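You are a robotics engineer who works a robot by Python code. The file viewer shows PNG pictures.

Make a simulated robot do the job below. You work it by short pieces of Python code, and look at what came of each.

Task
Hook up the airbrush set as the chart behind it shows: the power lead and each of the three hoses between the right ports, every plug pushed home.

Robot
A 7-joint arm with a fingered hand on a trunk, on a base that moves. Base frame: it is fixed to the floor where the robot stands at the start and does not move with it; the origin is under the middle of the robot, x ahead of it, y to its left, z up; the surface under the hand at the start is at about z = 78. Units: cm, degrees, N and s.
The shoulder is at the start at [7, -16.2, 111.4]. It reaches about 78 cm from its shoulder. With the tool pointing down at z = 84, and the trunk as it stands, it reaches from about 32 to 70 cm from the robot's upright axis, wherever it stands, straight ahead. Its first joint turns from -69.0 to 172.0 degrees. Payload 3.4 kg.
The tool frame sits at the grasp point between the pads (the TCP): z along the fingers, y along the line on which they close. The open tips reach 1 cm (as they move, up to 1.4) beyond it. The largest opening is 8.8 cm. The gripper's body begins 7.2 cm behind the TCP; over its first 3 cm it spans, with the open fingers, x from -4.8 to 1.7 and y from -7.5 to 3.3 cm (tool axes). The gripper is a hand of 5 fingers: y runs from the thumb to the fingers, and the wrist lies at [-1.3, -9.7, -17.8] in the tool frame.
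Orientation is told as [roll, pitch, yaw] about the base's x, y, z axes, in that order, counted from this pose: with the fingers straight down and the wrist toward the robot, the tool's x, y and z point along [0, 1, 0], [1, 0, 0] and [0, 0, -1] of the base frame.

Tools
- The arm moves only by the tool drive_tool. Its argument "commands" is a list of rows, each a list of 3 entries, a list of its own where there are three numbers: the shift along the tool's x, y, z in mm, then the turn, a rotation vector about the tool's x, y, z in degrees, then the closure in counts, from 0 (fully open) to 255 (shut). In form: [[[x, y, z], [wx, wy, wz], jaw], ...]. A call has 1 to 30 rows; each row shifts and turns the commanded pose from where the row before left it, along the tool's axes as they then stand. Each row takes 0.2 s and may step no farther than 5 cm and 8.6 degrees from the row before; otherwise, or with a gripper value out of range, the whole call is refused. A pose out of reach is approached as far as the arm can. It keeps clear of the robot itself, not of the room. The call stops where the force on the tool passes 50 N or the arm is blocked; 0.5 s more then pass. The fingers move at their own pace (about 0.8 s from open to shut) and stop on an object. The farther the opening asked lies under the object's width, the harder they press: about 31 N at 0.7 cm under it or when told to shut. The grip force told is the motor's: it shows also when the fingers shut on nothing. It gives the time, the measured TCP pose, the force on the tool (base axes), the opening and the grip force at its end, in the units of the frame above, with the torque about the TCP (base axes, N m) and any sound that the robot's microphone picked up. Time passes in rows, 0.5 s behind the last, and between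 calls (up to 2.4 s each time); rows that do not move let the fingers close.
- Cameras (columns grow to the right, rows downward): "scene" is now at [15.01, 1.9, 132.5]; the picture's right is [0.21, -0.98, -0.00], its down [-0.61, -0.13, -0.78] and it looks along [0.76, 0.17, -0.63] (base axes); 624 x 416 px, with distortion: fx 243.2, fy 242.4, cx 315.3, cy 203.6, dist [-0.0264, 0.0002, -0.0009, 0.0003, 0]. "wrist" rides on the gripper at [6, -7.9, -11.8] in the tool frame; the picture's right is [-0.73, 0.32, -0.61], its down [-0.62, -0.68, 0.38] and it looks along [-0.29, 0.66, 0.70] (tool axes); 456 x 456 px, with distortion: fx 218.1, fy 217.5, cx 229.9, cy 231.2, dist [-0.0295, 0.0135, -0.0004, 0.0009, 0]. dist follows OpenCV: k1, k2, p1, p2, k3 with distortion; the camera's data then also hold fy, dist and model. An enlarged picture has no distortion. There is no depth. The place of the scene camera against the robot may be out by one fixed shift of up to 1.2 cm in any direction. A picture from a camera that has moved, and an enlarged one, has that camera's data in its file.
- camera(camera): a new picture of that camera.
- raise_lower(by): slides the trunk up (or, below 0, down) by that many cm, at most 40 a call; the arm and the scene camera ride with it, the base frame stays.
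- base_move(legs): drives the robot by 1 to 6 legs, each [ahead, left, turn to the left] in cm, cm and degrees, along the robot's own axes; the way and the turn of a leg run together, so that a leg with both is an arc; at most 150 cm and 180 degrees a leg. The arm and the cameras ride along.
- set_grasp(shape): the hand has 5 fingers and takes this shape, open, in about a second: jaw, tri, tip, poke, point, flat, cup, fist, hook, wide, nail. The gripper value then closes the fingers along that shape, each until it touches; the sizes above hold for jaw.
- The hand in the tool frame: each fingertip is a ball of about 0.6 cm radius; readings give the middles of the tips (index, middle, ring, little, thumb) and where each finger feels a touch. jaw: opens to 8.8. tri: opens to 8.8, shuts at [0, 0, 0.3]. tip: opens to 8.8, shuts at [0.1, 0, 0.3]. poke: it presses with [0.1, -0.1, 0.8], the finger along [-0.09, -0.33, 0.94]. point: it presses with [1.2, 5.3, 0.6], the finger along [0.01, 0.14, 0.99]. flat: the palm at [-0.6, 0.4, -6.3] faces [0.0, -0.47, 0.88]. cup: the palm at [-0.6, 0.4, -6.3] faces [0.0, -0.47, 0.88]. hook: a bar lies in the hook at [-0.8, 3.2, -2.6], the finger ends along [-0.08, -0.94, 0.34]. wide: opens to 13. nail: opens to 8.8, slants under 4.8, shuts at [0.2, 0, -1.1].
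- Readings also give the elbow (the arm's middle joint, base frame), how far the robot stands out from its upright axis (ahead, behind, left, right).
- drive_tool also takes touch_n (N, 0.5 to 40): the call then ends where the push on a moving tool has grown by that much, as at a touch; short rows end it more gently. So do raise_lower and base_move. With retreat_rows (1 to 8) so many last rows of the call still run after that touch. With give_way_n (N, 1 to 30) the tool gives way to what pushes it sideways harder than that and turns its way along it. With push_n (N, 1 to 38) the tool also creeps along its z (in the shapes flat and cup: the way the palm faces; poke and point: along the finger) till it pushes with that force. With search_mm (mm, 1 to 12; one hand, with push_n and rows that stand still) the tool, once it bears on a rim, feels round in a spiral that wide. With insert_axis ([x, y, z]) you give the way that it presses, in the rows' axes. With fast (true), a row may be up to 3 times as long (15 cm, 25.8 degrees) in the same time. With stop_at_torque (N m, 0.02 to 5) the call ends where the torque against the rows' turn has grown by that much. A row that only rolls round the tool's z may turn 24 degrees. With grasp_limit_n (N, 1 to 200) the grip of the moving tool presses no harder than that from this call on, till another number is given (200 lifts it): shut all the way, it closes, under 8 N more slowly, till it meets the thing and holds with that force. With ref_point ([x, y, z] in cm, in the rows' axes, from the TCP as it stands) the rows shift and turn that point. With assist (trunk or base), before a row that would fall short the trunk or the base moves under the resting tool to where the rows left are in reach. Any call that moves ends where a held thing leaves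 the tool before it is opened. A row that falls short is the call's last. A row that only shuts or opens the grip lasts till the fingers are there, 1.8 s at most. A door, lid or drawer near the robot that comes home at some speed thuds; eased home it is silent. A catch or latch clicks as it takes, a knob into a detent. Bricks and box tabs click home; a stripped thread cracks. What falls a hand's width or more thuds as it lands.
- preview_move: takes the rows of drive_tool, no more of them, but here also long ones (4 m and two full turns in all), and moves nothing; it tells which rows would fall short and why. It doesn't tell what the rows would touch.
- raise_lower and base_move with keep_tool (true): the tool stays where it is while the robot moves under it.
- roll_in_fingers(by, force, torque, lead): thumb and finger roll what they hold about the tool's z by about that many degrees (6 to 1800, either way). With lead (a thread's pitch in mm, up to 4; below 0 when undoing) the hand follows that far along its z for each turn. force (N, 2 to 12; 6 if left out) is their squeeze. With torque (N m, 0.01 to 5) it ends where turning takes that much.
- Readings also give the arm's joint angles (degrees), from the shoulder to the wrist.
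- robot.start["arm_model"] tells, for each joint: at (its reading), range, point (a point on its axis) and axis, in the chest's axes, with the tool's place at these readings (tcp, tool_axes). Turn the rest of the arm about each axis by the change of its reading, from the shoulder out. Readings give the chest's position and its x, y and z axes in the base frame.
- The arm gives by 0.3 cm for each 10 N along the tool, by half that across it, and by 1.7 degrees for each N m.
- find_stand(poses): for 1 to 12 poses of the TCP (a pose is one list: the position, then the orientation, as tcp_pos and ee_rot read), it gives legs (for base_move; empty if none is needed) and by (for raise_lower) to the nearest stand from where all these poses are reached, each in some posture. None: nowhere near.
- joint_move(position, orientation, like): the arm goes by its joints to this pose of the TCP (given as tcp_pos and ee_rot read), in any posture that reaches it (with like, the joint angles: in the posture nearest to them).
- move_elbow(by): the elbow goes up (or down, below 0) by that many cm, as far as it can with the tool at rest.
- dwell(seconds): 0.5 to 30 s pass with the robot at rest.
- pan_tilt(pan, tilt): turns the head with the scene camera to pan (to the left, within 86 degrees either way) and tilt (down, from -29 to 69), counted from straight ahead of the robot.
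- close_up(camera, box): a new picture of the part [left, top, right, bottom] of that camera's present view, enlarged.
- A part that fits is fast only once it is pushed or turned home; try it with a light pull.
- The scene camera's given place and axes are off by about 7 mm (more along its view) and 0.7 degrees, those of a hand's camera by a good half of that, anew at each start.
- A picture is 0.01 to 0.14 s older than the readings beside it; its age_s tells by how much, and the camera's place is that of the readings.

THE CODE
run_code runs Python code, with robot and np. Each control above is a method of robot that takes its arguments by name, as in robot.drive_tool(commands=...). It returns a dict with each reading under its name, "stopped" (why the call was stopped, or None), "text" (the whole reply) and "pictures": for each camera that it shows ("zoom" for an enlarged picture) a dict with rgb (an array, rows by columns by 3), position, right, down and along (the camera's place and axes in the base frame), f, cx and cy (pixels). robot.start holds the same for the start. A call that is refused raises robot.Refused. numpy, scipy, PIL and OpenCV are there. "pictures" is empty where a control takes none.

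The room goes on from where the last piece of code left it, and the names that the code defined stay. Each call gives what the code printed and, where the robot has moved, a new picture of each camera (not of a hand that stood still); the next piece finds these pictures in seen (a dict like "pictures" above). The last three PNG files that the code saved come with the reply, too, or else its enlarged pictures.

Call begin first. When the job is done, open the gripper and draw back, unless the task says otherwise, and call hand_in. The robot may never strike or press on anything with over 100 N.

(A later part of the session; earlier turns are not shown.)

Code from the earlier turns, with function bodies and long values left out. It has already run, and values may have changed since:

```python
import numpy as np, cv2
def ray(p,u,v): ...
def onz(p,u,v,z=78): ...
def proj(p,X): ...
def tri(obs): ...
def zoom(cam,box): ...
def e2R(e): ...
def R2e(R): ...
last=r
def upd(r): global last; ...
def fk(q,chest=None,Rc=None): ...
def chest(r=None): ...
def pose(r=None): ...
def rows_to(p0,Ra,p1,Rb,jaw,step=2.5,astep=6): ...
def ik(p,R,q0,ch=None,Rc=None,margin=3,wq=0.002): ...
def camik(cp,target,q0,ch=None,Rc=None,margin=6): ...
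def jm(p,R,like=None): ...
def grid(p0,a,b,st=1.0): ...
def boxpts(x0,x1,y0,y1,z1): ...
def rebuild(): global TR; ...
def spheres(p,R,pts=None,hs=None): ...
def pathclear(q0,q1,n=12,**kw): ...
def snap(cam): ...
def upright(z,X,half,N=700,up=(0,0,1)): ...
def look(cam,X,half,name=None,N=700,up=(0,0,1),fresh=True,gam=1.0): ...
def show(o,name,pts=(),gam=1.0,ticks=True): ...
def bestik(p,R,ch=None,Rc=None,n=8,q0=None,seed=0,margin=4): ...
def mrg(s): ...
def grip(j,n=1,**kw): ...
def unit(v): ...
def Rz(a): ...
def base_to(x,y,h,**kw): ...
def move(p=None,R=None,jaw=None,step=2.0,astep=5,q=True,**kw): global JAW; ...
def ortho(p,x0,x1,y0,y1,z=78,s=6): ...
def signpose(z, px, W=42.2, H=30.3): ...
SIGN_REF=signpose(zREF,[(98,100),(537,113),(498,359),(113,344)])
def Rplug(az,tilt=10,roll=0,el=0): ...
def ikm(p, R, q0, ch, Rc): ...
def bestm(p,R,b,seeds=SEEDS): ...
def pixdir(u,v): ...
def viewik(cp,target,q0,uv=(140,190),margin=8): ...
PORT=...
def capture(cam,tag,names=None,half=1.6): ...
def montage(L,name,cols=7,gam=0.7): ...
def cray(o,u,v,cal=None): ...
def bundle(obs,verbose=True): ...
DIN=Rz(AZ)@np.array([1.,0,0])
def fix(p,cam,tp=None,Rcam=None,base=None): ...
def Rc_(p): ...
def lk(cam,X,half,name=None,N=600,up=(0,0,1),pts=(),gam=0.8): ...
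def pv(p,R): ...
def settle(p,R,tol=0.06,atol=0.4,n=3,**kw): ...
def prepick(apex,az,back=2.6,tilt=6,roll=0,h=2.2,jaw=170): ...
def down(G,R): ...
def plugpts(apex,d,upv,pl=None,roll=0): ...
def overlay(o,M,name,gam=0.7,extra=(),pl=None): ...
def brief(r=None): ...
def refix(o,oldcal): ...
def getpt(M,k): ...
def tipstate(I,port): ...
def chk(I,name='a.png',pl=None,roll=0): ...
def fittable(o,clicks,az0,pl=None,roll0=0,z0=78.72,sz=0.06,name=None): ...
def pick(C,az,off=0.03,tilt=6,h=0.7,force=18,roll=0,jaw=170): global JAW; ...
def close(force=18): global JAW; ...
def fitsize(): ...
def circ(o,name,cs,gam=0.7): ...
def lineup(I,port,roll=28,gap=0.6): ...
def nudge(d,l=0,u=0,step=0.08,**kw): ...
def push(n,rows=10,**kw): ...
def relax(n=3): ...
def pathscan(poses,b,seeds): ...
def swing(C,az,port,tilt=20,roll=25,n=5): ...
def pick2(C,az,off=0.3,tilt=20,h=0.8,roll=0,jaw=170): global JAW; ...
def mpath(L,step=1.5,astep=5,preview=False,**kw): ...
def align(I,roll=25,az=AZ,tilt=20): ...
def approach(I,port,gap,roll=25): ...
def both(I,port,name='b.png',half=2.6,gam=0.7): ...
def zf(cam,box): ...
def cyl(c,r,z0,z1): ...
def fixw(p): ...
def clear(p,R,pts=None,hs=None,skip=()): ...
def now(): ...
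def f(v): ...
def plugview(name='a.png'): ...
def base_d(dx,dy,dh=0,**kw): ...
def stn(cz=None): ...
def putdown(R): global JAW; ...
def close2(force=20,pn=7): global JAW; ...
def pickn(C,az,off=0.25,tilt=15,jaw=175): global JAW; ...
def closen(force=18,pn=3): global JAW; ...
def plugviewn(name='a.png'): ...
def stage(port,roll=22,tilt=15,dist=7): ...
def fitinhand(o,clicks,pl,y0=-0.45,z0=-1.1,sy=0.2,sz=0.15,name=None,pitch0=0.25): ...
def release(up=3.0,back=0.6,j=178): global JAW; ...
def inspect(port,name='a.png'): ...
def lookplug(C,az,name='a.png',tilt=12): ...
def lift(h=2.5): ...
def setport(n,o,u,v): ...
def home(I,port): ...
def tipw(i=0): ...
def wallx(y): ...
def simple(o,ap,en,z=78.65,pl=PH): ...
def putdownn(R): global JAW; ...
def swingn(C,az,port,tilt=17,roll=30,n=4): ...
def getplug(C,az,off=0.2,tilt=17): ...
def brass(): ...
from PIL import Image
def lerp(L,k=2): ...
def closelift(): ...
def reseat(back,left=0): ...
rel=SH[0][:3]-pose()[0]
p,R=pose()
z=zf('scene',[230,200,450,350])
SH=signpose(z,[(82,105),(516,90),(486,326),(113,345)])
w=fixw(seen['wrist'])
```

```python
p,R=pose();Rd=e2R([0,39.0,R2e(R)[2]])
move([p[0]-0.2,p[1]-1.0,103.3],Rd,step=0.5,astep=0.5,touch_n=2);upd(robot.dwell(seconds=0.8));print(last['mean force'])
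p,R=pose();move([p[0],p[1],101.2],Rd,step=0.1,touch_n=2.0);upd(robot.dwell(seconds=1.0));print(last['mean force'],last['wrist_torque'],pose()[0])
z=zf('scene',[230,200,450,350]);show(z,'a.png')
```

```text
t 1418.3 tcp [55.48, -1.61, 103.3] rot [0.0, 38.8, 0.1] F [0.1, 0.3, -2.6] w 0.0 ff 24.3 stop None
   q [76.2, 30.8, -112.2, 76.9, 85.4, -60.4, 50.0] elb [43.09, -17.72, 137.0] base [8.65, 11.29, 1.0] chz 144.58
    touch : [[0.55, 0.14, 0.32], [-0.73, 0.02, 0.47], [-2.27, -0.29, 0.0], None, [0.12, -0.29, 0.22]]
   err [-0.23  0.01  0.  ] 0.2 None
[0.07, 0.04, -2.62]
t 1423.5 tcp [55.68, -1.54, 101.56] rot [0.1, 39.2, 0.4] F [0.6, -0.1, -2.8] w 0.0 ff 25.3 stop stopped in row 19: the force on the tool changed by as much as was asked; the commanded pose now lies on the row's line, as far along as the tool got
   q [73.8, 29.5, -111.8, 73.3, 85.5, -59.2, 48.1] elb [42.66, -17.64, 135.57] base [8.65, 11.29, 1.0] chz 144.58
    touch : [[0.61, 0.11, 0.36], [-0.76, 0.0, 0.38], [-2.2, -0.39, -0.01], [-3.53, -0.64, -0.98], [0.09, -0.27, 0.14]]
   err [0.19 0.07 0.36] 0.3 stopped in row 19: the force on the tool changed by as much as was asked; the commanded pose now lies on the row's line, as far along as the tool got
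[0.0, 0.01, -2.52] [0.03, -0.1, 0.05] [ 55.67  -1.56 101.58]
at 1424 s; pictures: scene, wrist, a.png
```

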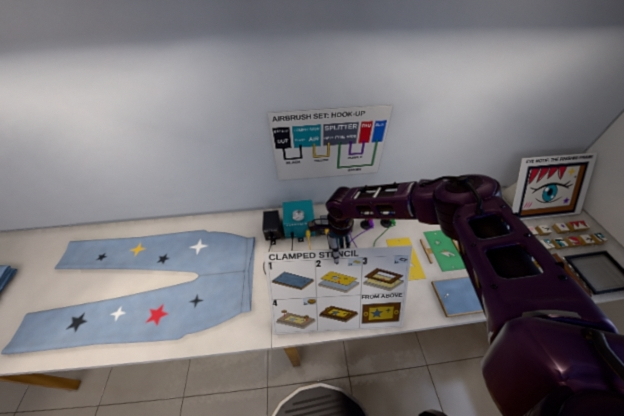

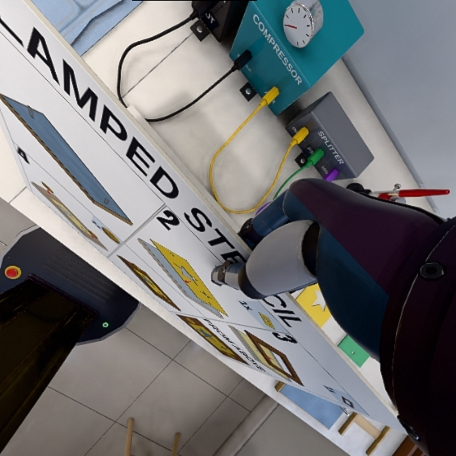

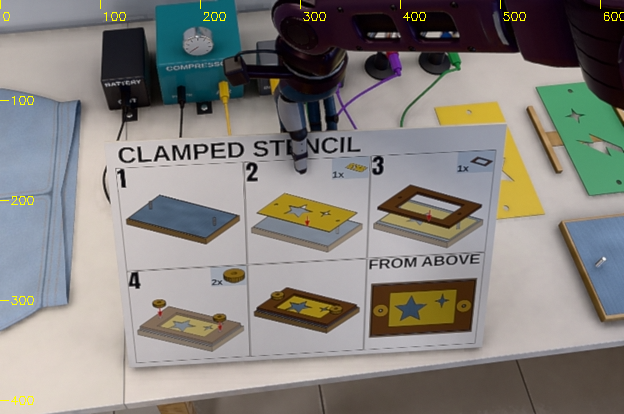

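```python
w=fixw(seen['wrist'])
o=lk('wrist',[63,9,78.3],13,'b.png',N=900,up=(1,0,0))
Image.fromarray(ortho(o,56,80,-8,26,78.3,28)).save('c.png')
SH=signpose(z,[(105,141),(505,124),(481,347),(132,367)]);print(SH)
```

```text
(array([42.47, -0.66, 77.71, -7.02, 29.8 ,  0.  ]), array([[ 60.  ,  18.44, 104.  ],
       [ 54.84, -23.44, 104.  ],
       [ 39.89, -21.6 ,  77.71],
       [ 45.05,  20.29,  77.71]]), np.float64(1.0054365357644883))
at 1424 s; pictures: b.png, c.png
```

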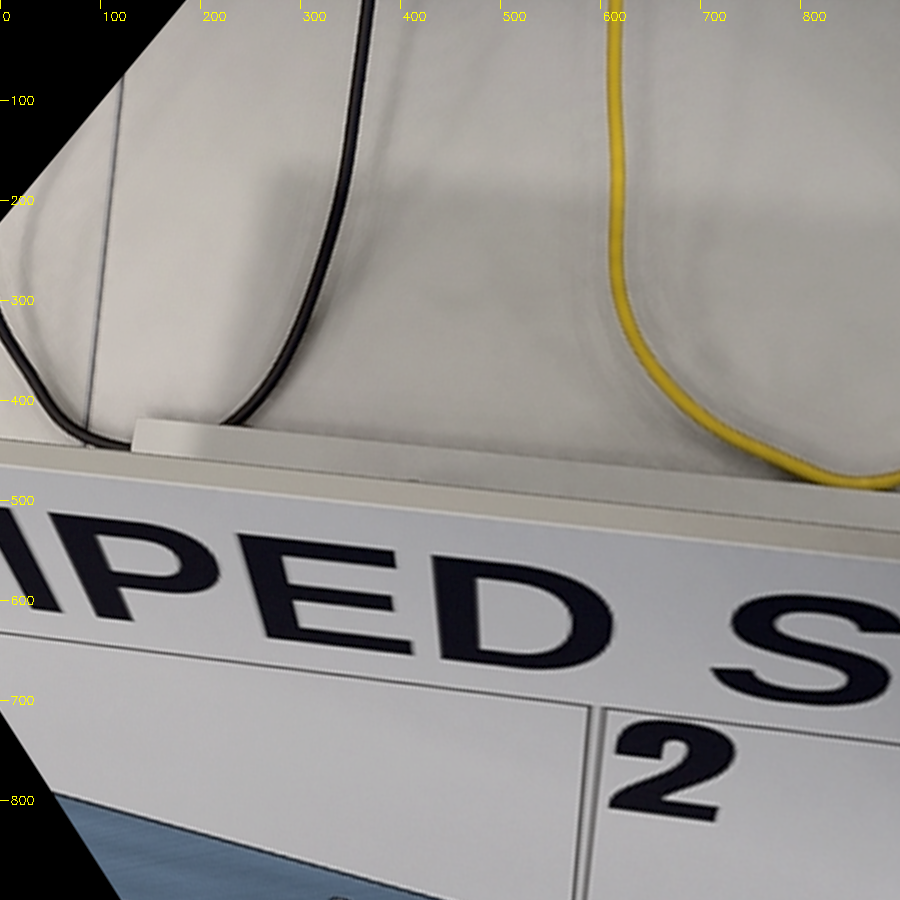

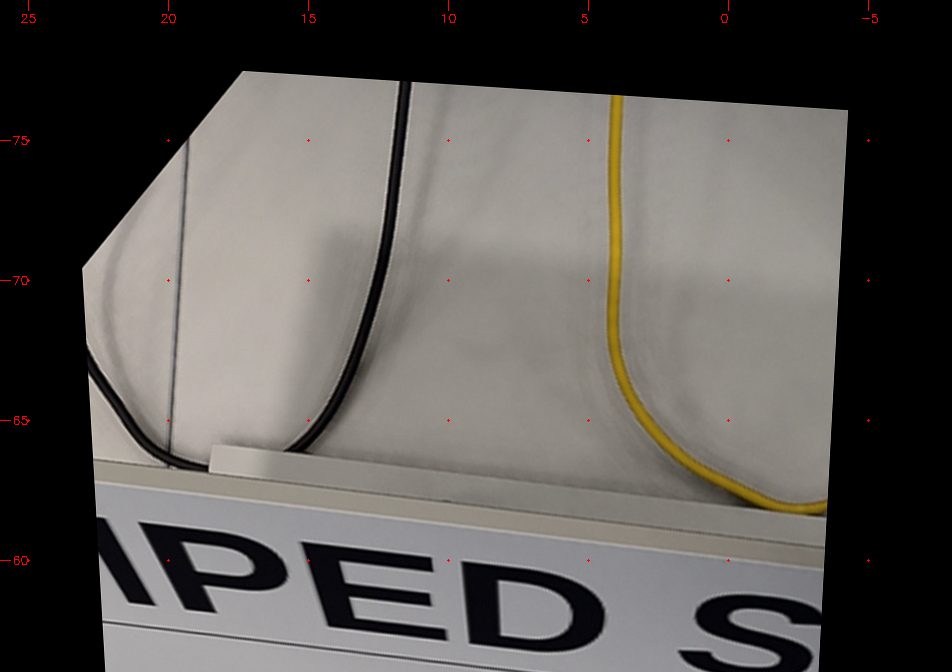

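```python
p,R=pose();move(p+[0,0,0.8],R,step=0.3,q=False)
p,R=pose();Rd=Rz(4)@R
move(p+[-0.5,0,0],Rd,step=0.2,astep=0.8,q=False);upd(robot.dwell(seconds=1))
p,R=pose();move([p[0],p[1],101.0],Rd,step=0.08,touch_n=2.5);upd(robot.dwell(seconds=1.0));print(last['mean force'],last['wrist_torque'],pose()[0])
o=lk('wrist',[63,7,78.3],15,'b.png',N=900,up=(1,0,0))
```

```text
err [ 0.22 -0.08  0.19] 0.7 None
t 1432.3 tcp [55.26, -1.48, 101.25] rot [0.1, 39.3, 4.4] F [-0.3, -0.2, -1.3] w 0.0 ff 24.6 stop stopped in row 17: the force on the tool changed by as much as was asked; the commanded pose now lies on the row's line, as far along as the tool got
   q [73.3, 29.3, -111.5, 73.7, 84.6, -59.4, 45.0] elb [42.53, -17.74, 135.34] base [8.64, 11.29, 1.0] chz 144.58
    touch : [[0.53, 0.12, 0.38], [-0.88, -0.12, 0.41], [-2.3, -0.23, 0.03], None, [0.09, -0.31, 0.12]]
   err [0.09 0.11 0.25] 0.1 stopped in row 17: the force on the tool changed by as much as was asked; the commanded pose now lies on the row's line, as far along as the tool got
[0.38, -0.38, -0.74] [0.05, -0.1, 0.0] [ 55.22  -1.45 101.26]
at 1433 s; pictures: scene, wrist, b.png
```

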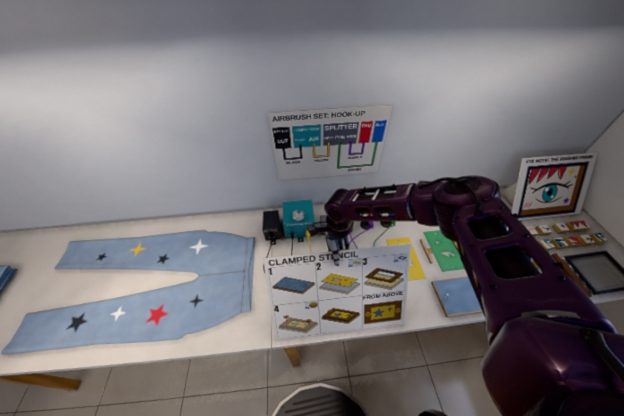

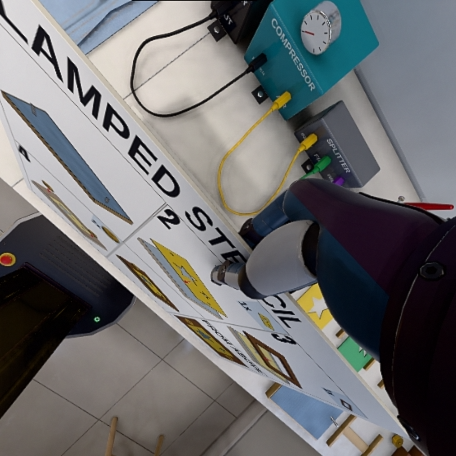

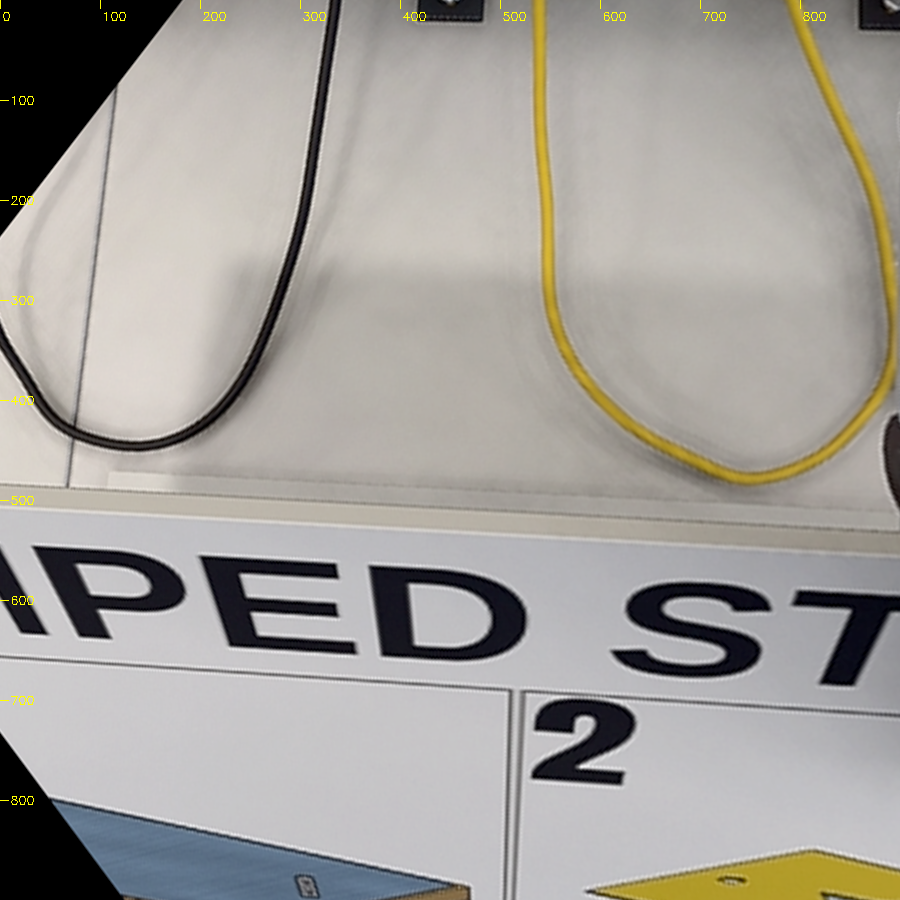

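```python
p,R=pose();move(p+[0,0,-0.1],R,step=0.1,q=False)
r=grip(215,n=2);r=grip(150,n=2);r=grip(80,n=2);JAW=80;print(r.get('touch'),r.get('heard'))
p,R=pose();us=Rz(-3)@np.array([np.sin(np.radians(30)),0,np.cos(np.radians(30))])
move(p+us*9,e2R([0,33,4]),step=0.8,touch_n=3)
move(p+us*9+[7,-4,2],e2R([0,33,4]),step=1.0,touch_n=3);upd(robot.dwell(seconds=0.5))
z=zf('scene',[230,200,450,350]);show(z,'a.png')
o=lk('wrist',[66,-3,78.3],26,'b.png',N=900,up=(1,0,0))
```

```text
None None
t 1441.2 tcp [59.71, -1.74, 109.01] rot [-0.2, 33.2, 4.1] F [0.4, 0.5, -0.1] w 5.84 ff 0.0 stop None
   q [81.5, 32.3, -107.7, 78.3, 83.8, -64.3, 45.6] elb [43.25, -18.84, 139.65] base [8.65, 11.29, 1.0] chz 144.62
   err [ 0.14 -0.07 -0.  ] 0.3 None
t 1444.8 tcp [66.42, -5.76, 111.0] rot [0.4, 32.8, 4.4] F [-0.1, -1.1, 0.4] w 5.84 ff 0.0 stop None
   q [81.6, 26.5, -104.0, 53.1, 93.0, -67.2, 24.0] elb [44.55, -15.56, 139.38] base [8.65, 11.29, 1.0] chz 144.31
   err [-0.15 -0.09 -0.01] 0.4 None
at 1445 s; pictures: scene, wrist, a.png, b.png
```

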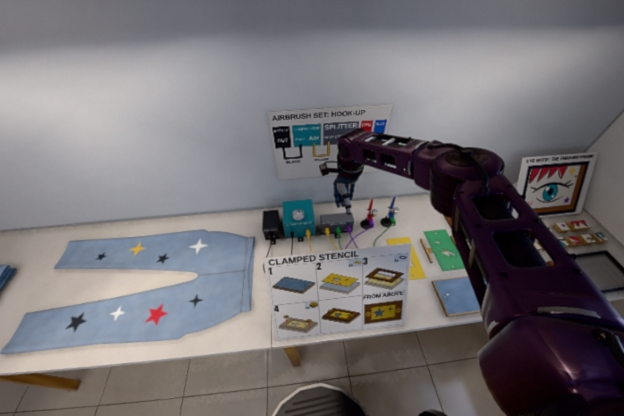

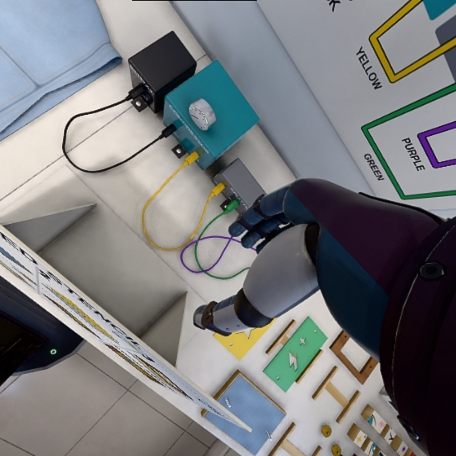

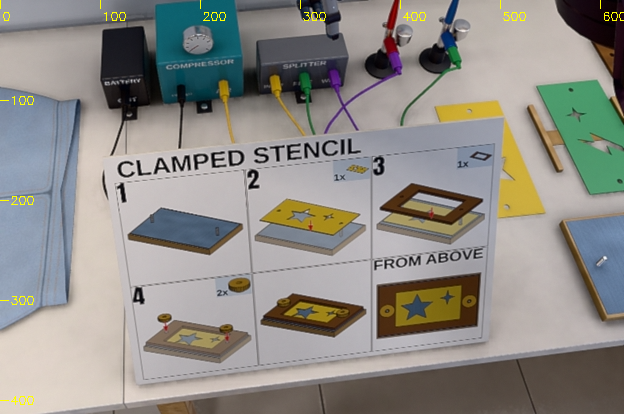

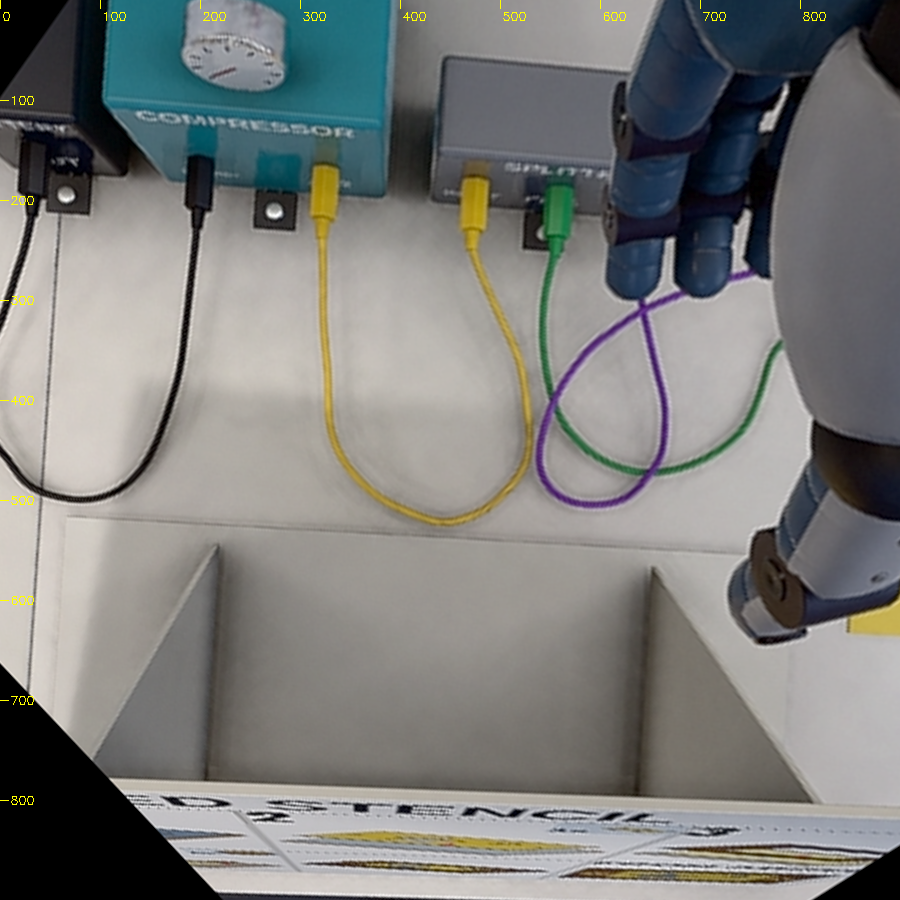

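```python
SH=signpose(z,[(104,157),(504,117),(486,340),(140,383)]);print(SH)
print('plate rear',onz(o,68,517,78.3),onz(o,720,552,78.3))
for pit in (-25,-40):
  for b in [(-10,11.3,1,125),(-10,11.3,1,115),(-16,11.3,1,120),(-5,11.3,1,120),(-10,16,1,120)]:
    Lk=[(np.array([x,0,81.5]),e2R([0,pit,-5])) for x in (38,44,53)]
    r_=pathscan(Lk,b,[[70,30,-110,80,80,-50,50],[70,30,-110,80,20,-30,110]]);print(pit,b,None if r_ is None else (r_[0],[list(map(int,q)) for q in r_[1]]))
```

```text
(array([41.86, -1.55, 77.49, -3.45, 29.63,  0.08]), array([[ 58.09,  18.57, 103.85],
       [ 55.53, -23.55, 103.8 ],
       [ 40.58, -22.61,  77.47],
       [ 43.14,  19.51,  77.52]]), np.float64(1.5125277983002547))
plate rear [62.2  18.44 78.3 ] [ 59.97 -18.97  78.3 ]
-25 (-10, 11.3, 1, 125) (21, [[14, 34, -56, 103, -31, -60, 81], [31, 33, -70, 91, -24, -58, 90], [56, 25, -99, 67, -12, -49, 110]])
-25 (-10, 11.3, 1, 115) (3, [[33, 44, -71, 122, -16, -78, 83], [63, 42, -101, 110, -5, -74, 103], [76, 32, -113, 88, 4, -58, 110]])
-25 (-16, 11.3, 1, 120) (18, [[30, 35, -62, 101, -18, -63, 80], [55, 34, -92, 87, -9, -59, 100], [67, 20, -108, 57, 1, -41, 108]])
-25 (-5, 11.3, 1, 120) (13, [[3, 35, -47, 121, -31, -67, 70], [23, 38, -62, 111, -23, -68, 81], [53, 36, -91, 92, -10, -62, 100]])
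-25 (-10, 16, 1, 120) (17, [[22, 48, -63, 114, -22, -64, 86], [44, 46, -83, 102, -15, -61, 97], [59, 37, -95, 80, -7, -49, 102]])
-40 (-10, 11.3, 1, 125) (26, [[8, 30, -54, 96, -59, -55, 98], [22, 30, -65, 85, -52, -55, 104], [41, 23, -80, 62, -45, -49, 117]])
-40 (-10, 11.3, 1, 115) (20, [[1, 28, -38, 118, -44, -56, 68], [21, 34, -54, 107, -38, -61, 81], [42, 32, -70, 87, -30, -56, 93]])
-40 (-16, 11.3, 1, 120) (23, [[21, 33, -60, 97, -45, -58, 92], [36, 31, -72, 84, -39, -56, 101], [54, 20, -91, 55, -32, -46, 118]])
-40 (-5, 11.3, 1, 120) (25, [[-11, 25, -35, 115, -59, -48, 77], [5, 30, -45, 106, -51, -54, 83], [30, 31, -66, 89, -41, -56, 97]])
-40 (-10, 16, 1, 120) (26, [[5, 40, -48, 109, -50, -54, 91], [22, 40, -60, 98, -44, -55, 98], [39, 34, -71, 77, -39, -47, 106]])
at 1445 s; pictures: none, as the robot has not moved
```

```python
p,R=pose();move(p+[-6,5,3],e2R([0,30,0]),step=1.2,touch_n=4)
base_to(-14,11.3,1.0)
r=grip(255,n=3,grasp_limit_n=8);JAW=255
upd(robot.raise_lower(by=-12));brief()
Lx=[((36,0.5,96),e2R([0,5,-3])),((35,1.5,90),e2R([0,-20,-4])),((35,1.5,88),e2R([0,-35,-5]))]
mpath(Lx,preview=True)
```

```text
t 1449.2 tcp [60.37, -0.75, 113.98] rot [0.1, 30.1, -0.2] F [0.3, 0.5, -0.7] w 5.84 ff 0.0 stop None
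   q [87.1, 33.6, -107.0, 83.9, 83.6, -67.1, 53.9] elb [43.24, -19.23, 142.73] base [8.65, 11.29, 1.0] chz 144.89
   err [-0.03  0.02 -0.01] 0.3 None
t 1451.7 tcp [37.17, -0.55, 113.92] rot [0.1, 30.2, -0.2] F [0.7, 0.0, 0.6] w 5.84 ff 0.0 stop None
   q [87.1, 33.5, -107.0, 83.8, 83.7, -67.1, 53.7] elb [19.68, -19.43, 142.69] base [-14.78, 11.41, 0.6] chz 144.81
t 1456.7 tcp [37.03, -0.57, 102.12] rot [0.1, 30.2, -0.2] F [-0.3, 0.3, 1.6] w 0.0 ff 7.5 stop None
   q [87.3, 33.7, -107.0, 84.0, 83.8, -67.2, 53.7] elb [19.88, -19.3, 130.99] base [-14.78, 11.42, 0.6] chz 132.88
every row is in reach
at 1457 s; pictures: scene, wrist
```

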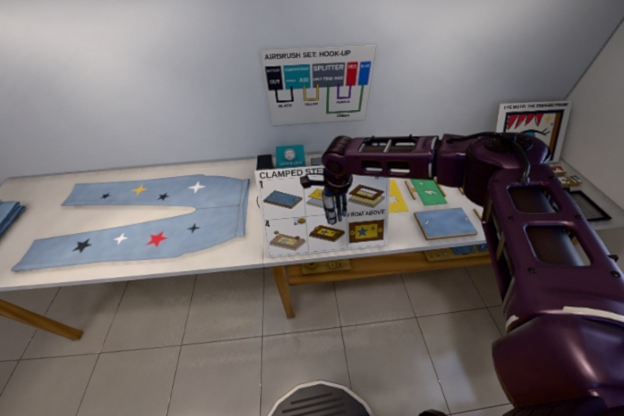

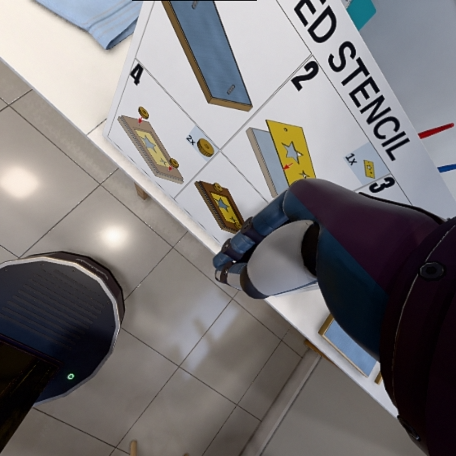

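```python
Rp=e2R([0,-28,-6])
Lx=[((36,0.5,96),e2R([0,5,-3])),((35,1.5,90),e2R([0,-20,-4])),((35.5,1.7,88),Rp)]
mpath(Lx,step=1.5,touch_n=5)
upd(robot.raise_lower(by=-6,touch_n=4));brief()
mpath([((40.5,1.7,81.5),Rp),((53.5,1.7,81.5),Rp)],preview=True)
```

```text
t 1463.0 tcp [35.43, 1.84, 87.82] rot [-0.3, -28.0, -6.1] F [0.0, -0.4, 0.5] w 0.0 ff 8.6 stop None
   q [52.7, 30.6, -112.2, 93.9, -20.8, -76.8, 120.6] elb [14.05, -17.97, 114.99] base [-14.78, 11.42, 0.6] chz 132.88
t 1467.2 tcp [35.51, 1.88, 81.93] rot [-0.3, -28.0, -6.0] F [-0.1, -0.4, -0.2] w 0.0 ff 7.9 stop None
   q [52.0, 30.6, -111.3, 93.7, -21.3, -76.5, 120.1] elb [13.83, -17.73, 108.77] base [-14.78, 11.42, 0.6] chz 126.91
every row is in reach
at 1467 s; pictures: scene, wrist
```

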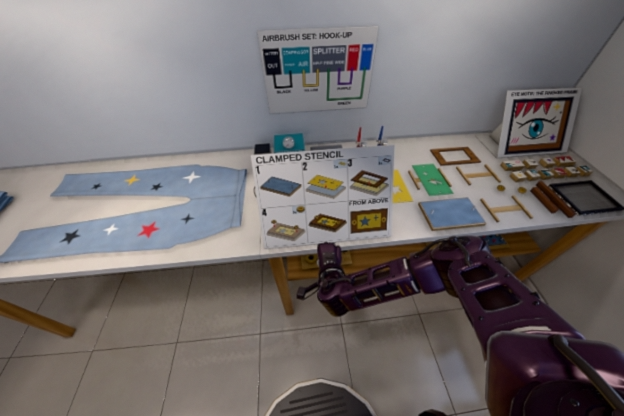

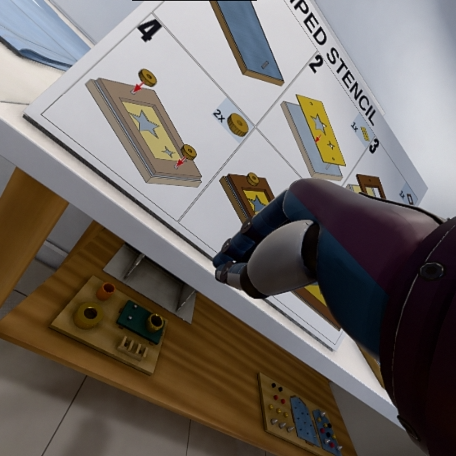

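```python
move((42,1.7,81.7),Rp,step=0.6,touch_n=3,q=False)
r=move((47.3,1.7,81.7),Rp,step=0.25,touch_n=7);upd(robot.dwell(seconds=0.5));print(last['mean force'],last.get('touch'))
z=zf('scene',[235,130,415,260]);show(z,'a.png')
```

```text
t 1475.1 tcp [47.32, 1.72, 81.91] rot [0.0, -27.9, -6.0] F [-2.2, -0.3, 0.9] w 0.0 ff 8.0 stop None
   q [55.3, 21.3, -104.2, 64.8, -15.9, -53.6, 117.6] elb [16.62, -13.46, 109.45] base [-14.78, 11.42, 0.6] chz 126.86
   err [0.02 0.02 0.21] 0.1 None
[-1.94, -0.23, 1.28] None
at 1476 s; pictures: scene, wrist, a.png
```

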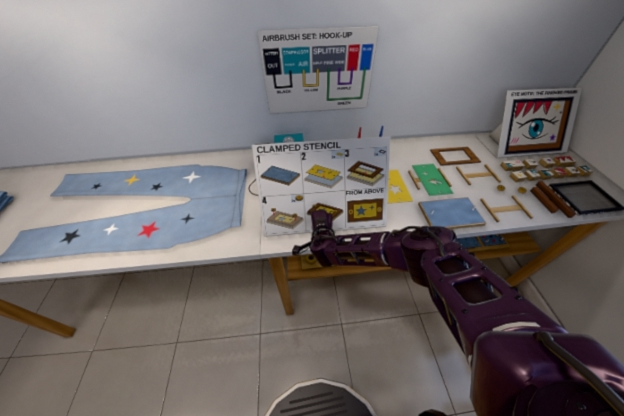

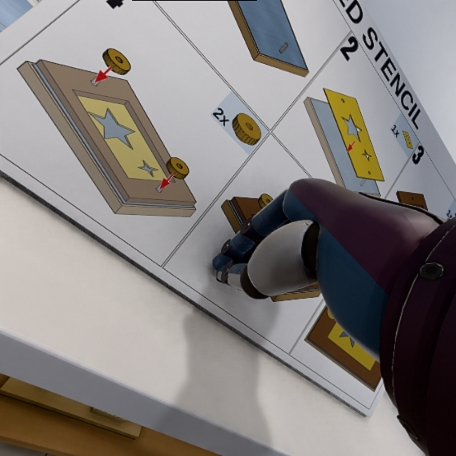

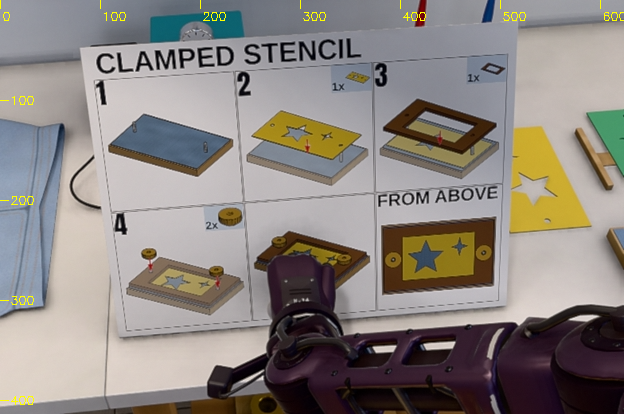

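```python
SH=signpose(z,[(81,50),(517,22),(506,305),(119,336)]);print(SH)
print(SH[1]-SIGN_REF[1])
```

```text
(array([46.68, -1.44, 77.81, -5.12, 29.33, -0.45]), array([[ 63.28,  18.49, 104.08],
       [ 59.68, -23.55, 104.37],
       [ 44.88, -22.46,  77.95],
       [ 48.48,  19.58,  77.66]]), np.float64(1.3421842300598712))
[[-9.12  1.96 -0.49]
 [-3.79  1.16 -0.55]
 [-4.   -0.69 -0.57]
 [-9.33  0.11 -0.52]]
at 1476 s; pictures: none, as the robot has not moved
```

```python
Rp=e2R([0,-28,-8])
mpath([((46.0,1.7,81.7),Rp),((46.3,6.0,81.7),Rp)],step=0.6,touch_n=4)
r=move((52.9,5.8,81.7),Rp,step=0.25,touch_n=7);upd(robot.dwell(seconds=0.5));print(last['mean force'],last.get('touch'),last.get('heard'))
z=zf('scene',[235,120,415,250]);show(z,'a.png')
```

```text
t 1478.5 tcp [46.39, 5.86, 81.67] rot [0.1, -28.3, -8.2] F [0.4, 0.1, -0.1] w 0.0 ff 7.8 stop None
   q [54.0, 15.2, -103.7, 63.0, -14.3, -59.7, 116.6] elb [16.78, -10.0, 108.62] base [-14.78, 11.42, 0.6] chz 126.9
t 1484.3 tcp [52.89, 5.85, 81.73] rot [0.0, -27.8, -7.9] F [-1.3, 0.8, 1.9] w 0.0 ff 7.9 stop None
   q [54.9, 3.3, -100.7, 32.7, -13.5, -39.7, 116.3] elb [17.7, -3.28, 108.5] base [-14.78, 11.42, 0.6] chz 126.87
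    touch : [None, [-1.06, 1.72, 0.0], None, None, None]
   err [-0.01  0.05  0.03] 0.2 None
[-1.57, 0.19, 1.45] [None, [-1.14, 1.67, -0.07], None, None, None] None
at 1485 s; pictures: scene, wrist, a.png
```

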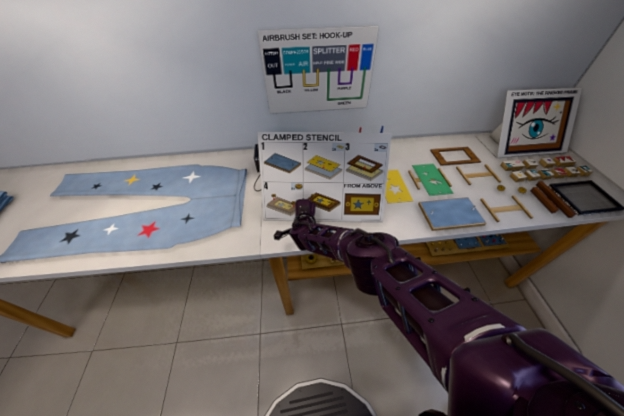

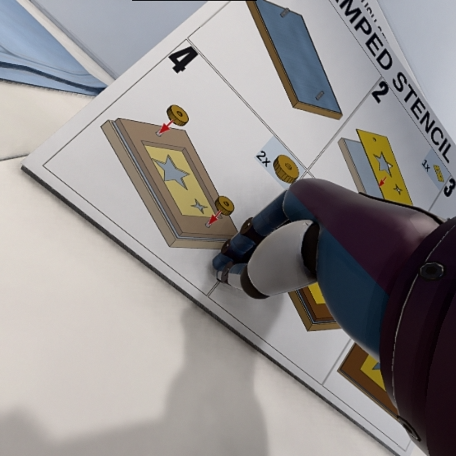

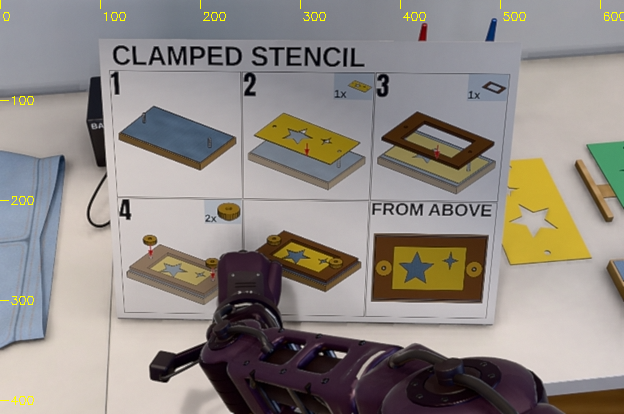

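```python
SH=signpose(z,[(99,39),(521,42),(495,322),(118,317)]);print(SH)
print(SH[1]-SIGN_REF[1])
move((42,4,83),Rp,step=1.0,touch_n=5)
z=zf('scene',[235,120,415,250]);show(z,'a.png')
```

```text
(array([ 51.08,  -1.17,  78.03, -11.11,  29.64,   0.03]), array([[ 69.85,  16.63, 104.37],
       [ 61.71, -24.77, 104.36],
       [ 47.  , -21.87,  78.02],
       [ 55.15,  19.54,  78.04]]), np.float64(1.515863335476638))
[[-2.56  0.1  -0.2 ]
 [-1.77 -0.06 -0.56]
 [-1.88 -0.1  -0.5 ]
 [-2.67  0.07 -0.14]]
t 1489.7 tcp [42.11, 3.92, 82.94] rot [0.2, -28.2, -8.3] F [0.5, -0.4, 0.4] w 0.0 ff 8.0 stop None
   q [52.8, 24.1, -103.2, 80.6, -16.5, -68.8, 114.9] elb [15.53, -14.39, 108.77] base [-14.78, 11.42, 0.6] chz 127.0
   err [ 0.11 -0.08 -0.06] 0.3 None
at 1490 s; pictures: scene, wrist, a.png
```

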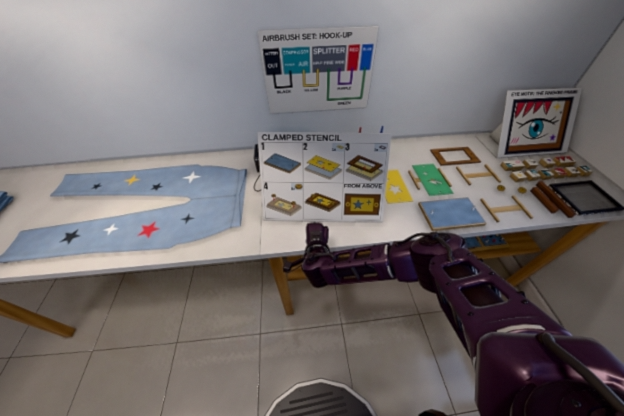

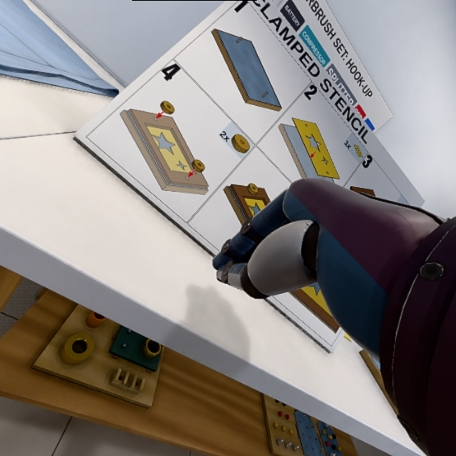

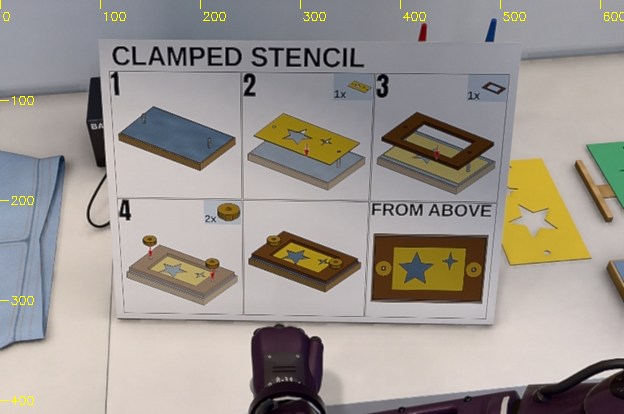

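```python
mpath([((36,1.5,88),e2R([0,-22,-5])),((36,0.5,93),e2R([0,5,-3])),((37,-0.5,98),e2R([0,28,0]))],step=1.5,touch_n=5)
upd(robot.raise_lower(by=17));brief()
r=grip(0,n=3,grasp_limit_n=25);JAW=0
p,R=pose();print(p)
```

```text
t 1497.6 tcp [36.76, -0.44, 98.14] rot [-0.3, 28.0, -0.1] F [-0.4, 0.4, 0.9] w 0.0 ff 7.9 stop None
   q [86.5, 35.9, -101.8, 88.5, 79.4, -71.1, 56.2] elb [19.19, -20.12, 124.69] base [-14.78, 11.42, 0.6] chz 127.08
t 1500.0 tcp [36.93, -0.32, 115.07] rot [-0.5, 27.9, -0.1] F [-0.3, 0.8, 0.7] w 0.0 ff 8.0 stop None
   q [87.9, 35.6, -103.6, 88.4, 80.5, -70.2, 56.2] elb [19.4, -19.87, 142.01] base [-14.78, 11.42, 0.6] chz 143.84
[ 36.73  -0.51 115.05]
at 1506 s; pictures: scene, wrist
```

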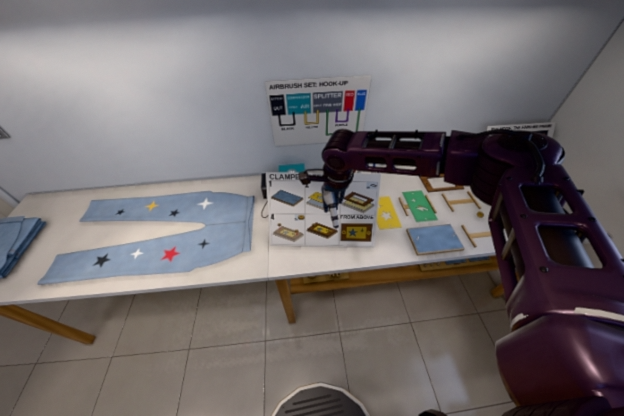

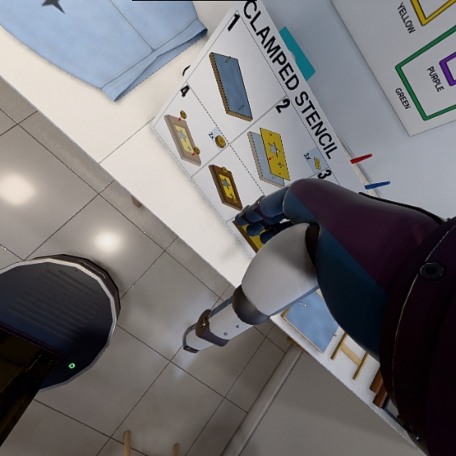

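```python
base_to(17.5,11.4,0.6)
Rv=e2R([0,28,0])
mpath([((76,0,113),Rv)],preview=True)
move((76,0,113),Rv,step=1.0,touch_n=4);upd(robot.dwell(seconds=0.6))
print(list(PORT))
def allports(names,fn):
    L=[]
    for k in names:
        o=lk('wrist',PORT[k]-DIN*1.2,3,None,N=360,up=DIN)
        im=(255*(o['rgb']/255.)**0.6).astype(np.uint8).copy();cv2.putText(im,k,(5,350),0,0.8,(255,255,0),2);L.append(im)
    Image.fromarray(np.hstack(L)).save(fn)
ks=list(PORT)
allports([k for k in ks if PORT[k][1]>-6],'a.png')
o=lk('wrist',[73,3,78.3],24,'b.png',N=900,up=(1,0,0))
```

```text
t 1510.7 tcp [68.76, -0.47, 115.13] rot [-0.3, 28.0, -0.1] F [-0.5, 0.0, 0.0] w 8.06 ff 0.1 stop None
   q [88.0, 35.7, -103.5, 88.6, 80.6, -70.4, 56.3] elb [51.29, -19.89, 142.3] base [16.89, 11.45, 0.8] chz 143.68
every row is in reach

t 1514.9 tcp [75.79, 0.04, 112.98] rot [-0.3, 28.1, 0.0] F [-0.2, -0.3, -0.3] w 8.06 ff 0.1 stop None
   q [83.2, 23.6, -100.1, 59.9, 84.8, -68.9, 39.3] elb [53.62, -14.17, 139.86] base [16.9, 11.45, 0.8] chz 143.7
   err [-0.21  0.04 -0.02] 0.3 None
['OUT', 'POWER', 'AIR', 'INPUT', 'FINE', 'WIDE', 'RED', 'BLUE']
at 1522 s; pictures: scene, wrist, a.png, b.png
```

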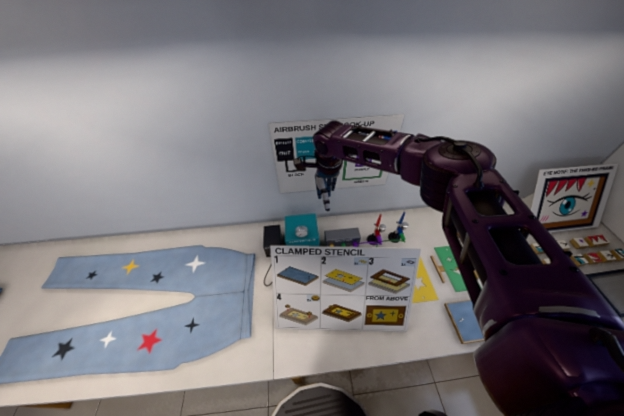

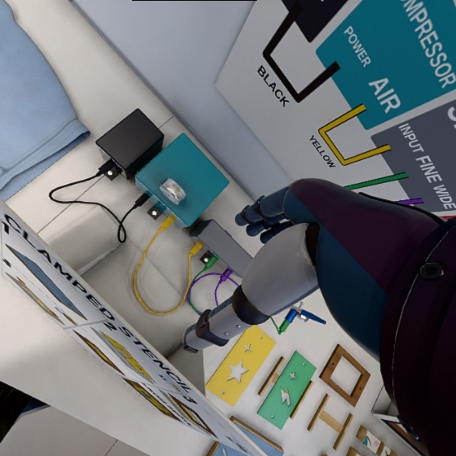

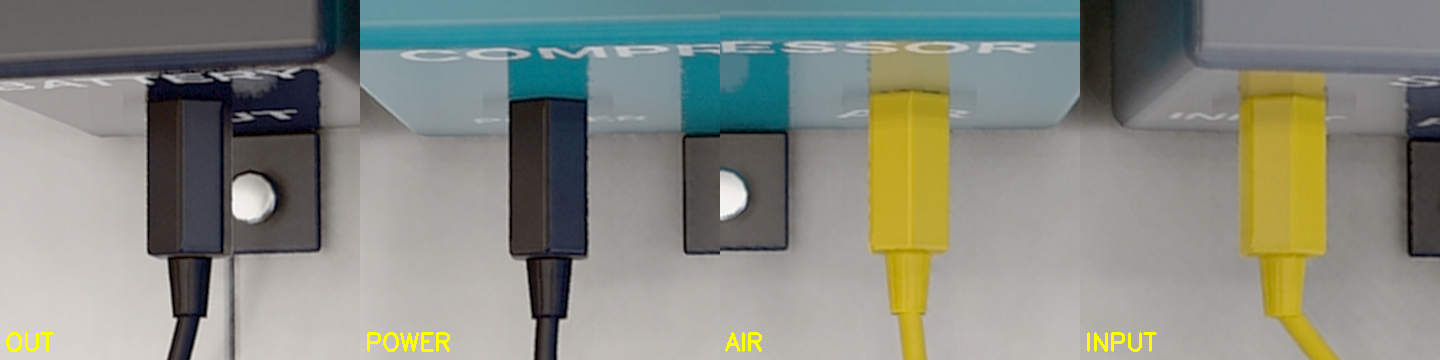

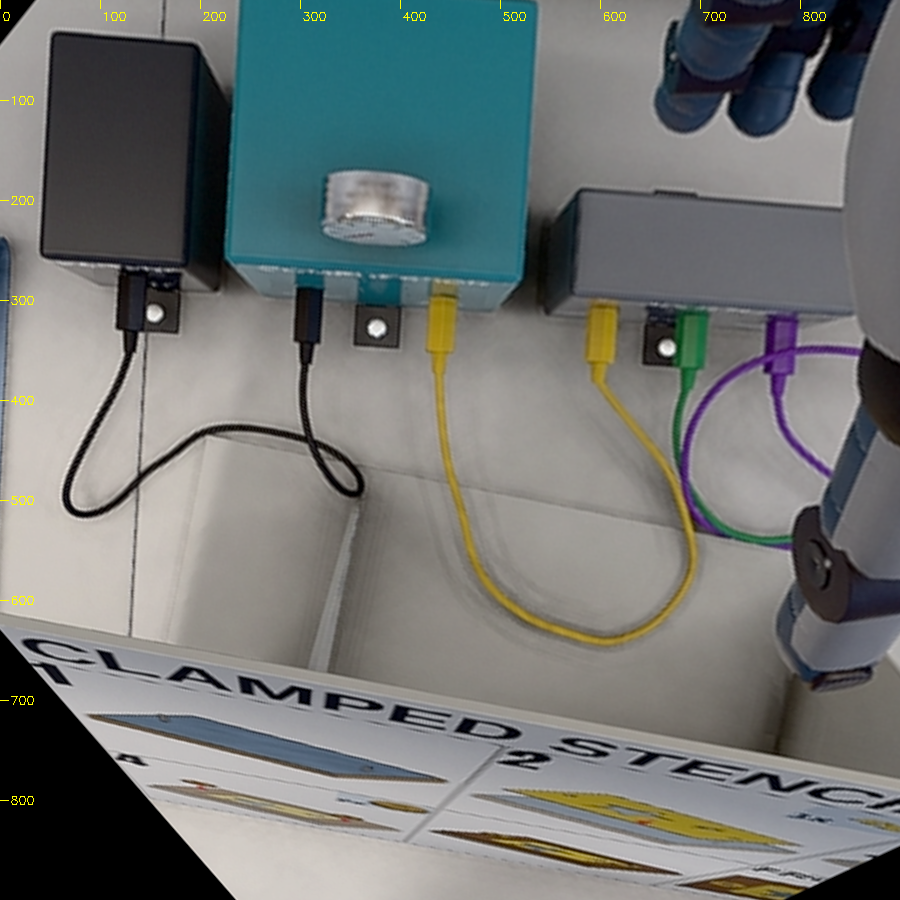

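```python
base_to(16.5,-19,0.8);upd(robot.dwell(seconds=0.6))
allports([k for k in ks if PORT[k][1]<=-6],'a.png')
o=lk('wrist',[73,-16,78.3],20,'b.png',N=900,up=(1,0,0))
s=snap('scene');uv=proj(fix(s,'scene',Rcam=Rc_(s)),np.array([98,-8,107.]));print(uv)
z=zf('scene',[int(uv[0])-90,int(uv[1])-60,int(uv[0])+90,int(uv[1])+60]);Image.fromarray(z['rgb']).save('c.png')
```

```text
t 1526.2 tcp [75.38, -30.36, 113.09] rot [-0.1, 27.9, -0.1] F [-0.4, -0.5, 0.0] w 8.06 ff 0.1 stop None
   q [83.2, 23.6, -100.0, 60.0, 84.9, -68.7, 39.3] elb [53.2, -44.72, 139.79] base [17.01, -19.33, 0.4] chz 143.71
[247.49 174.65]
at 1536 s; pictures: scene, wrist, a.png, b.png, c.png
```

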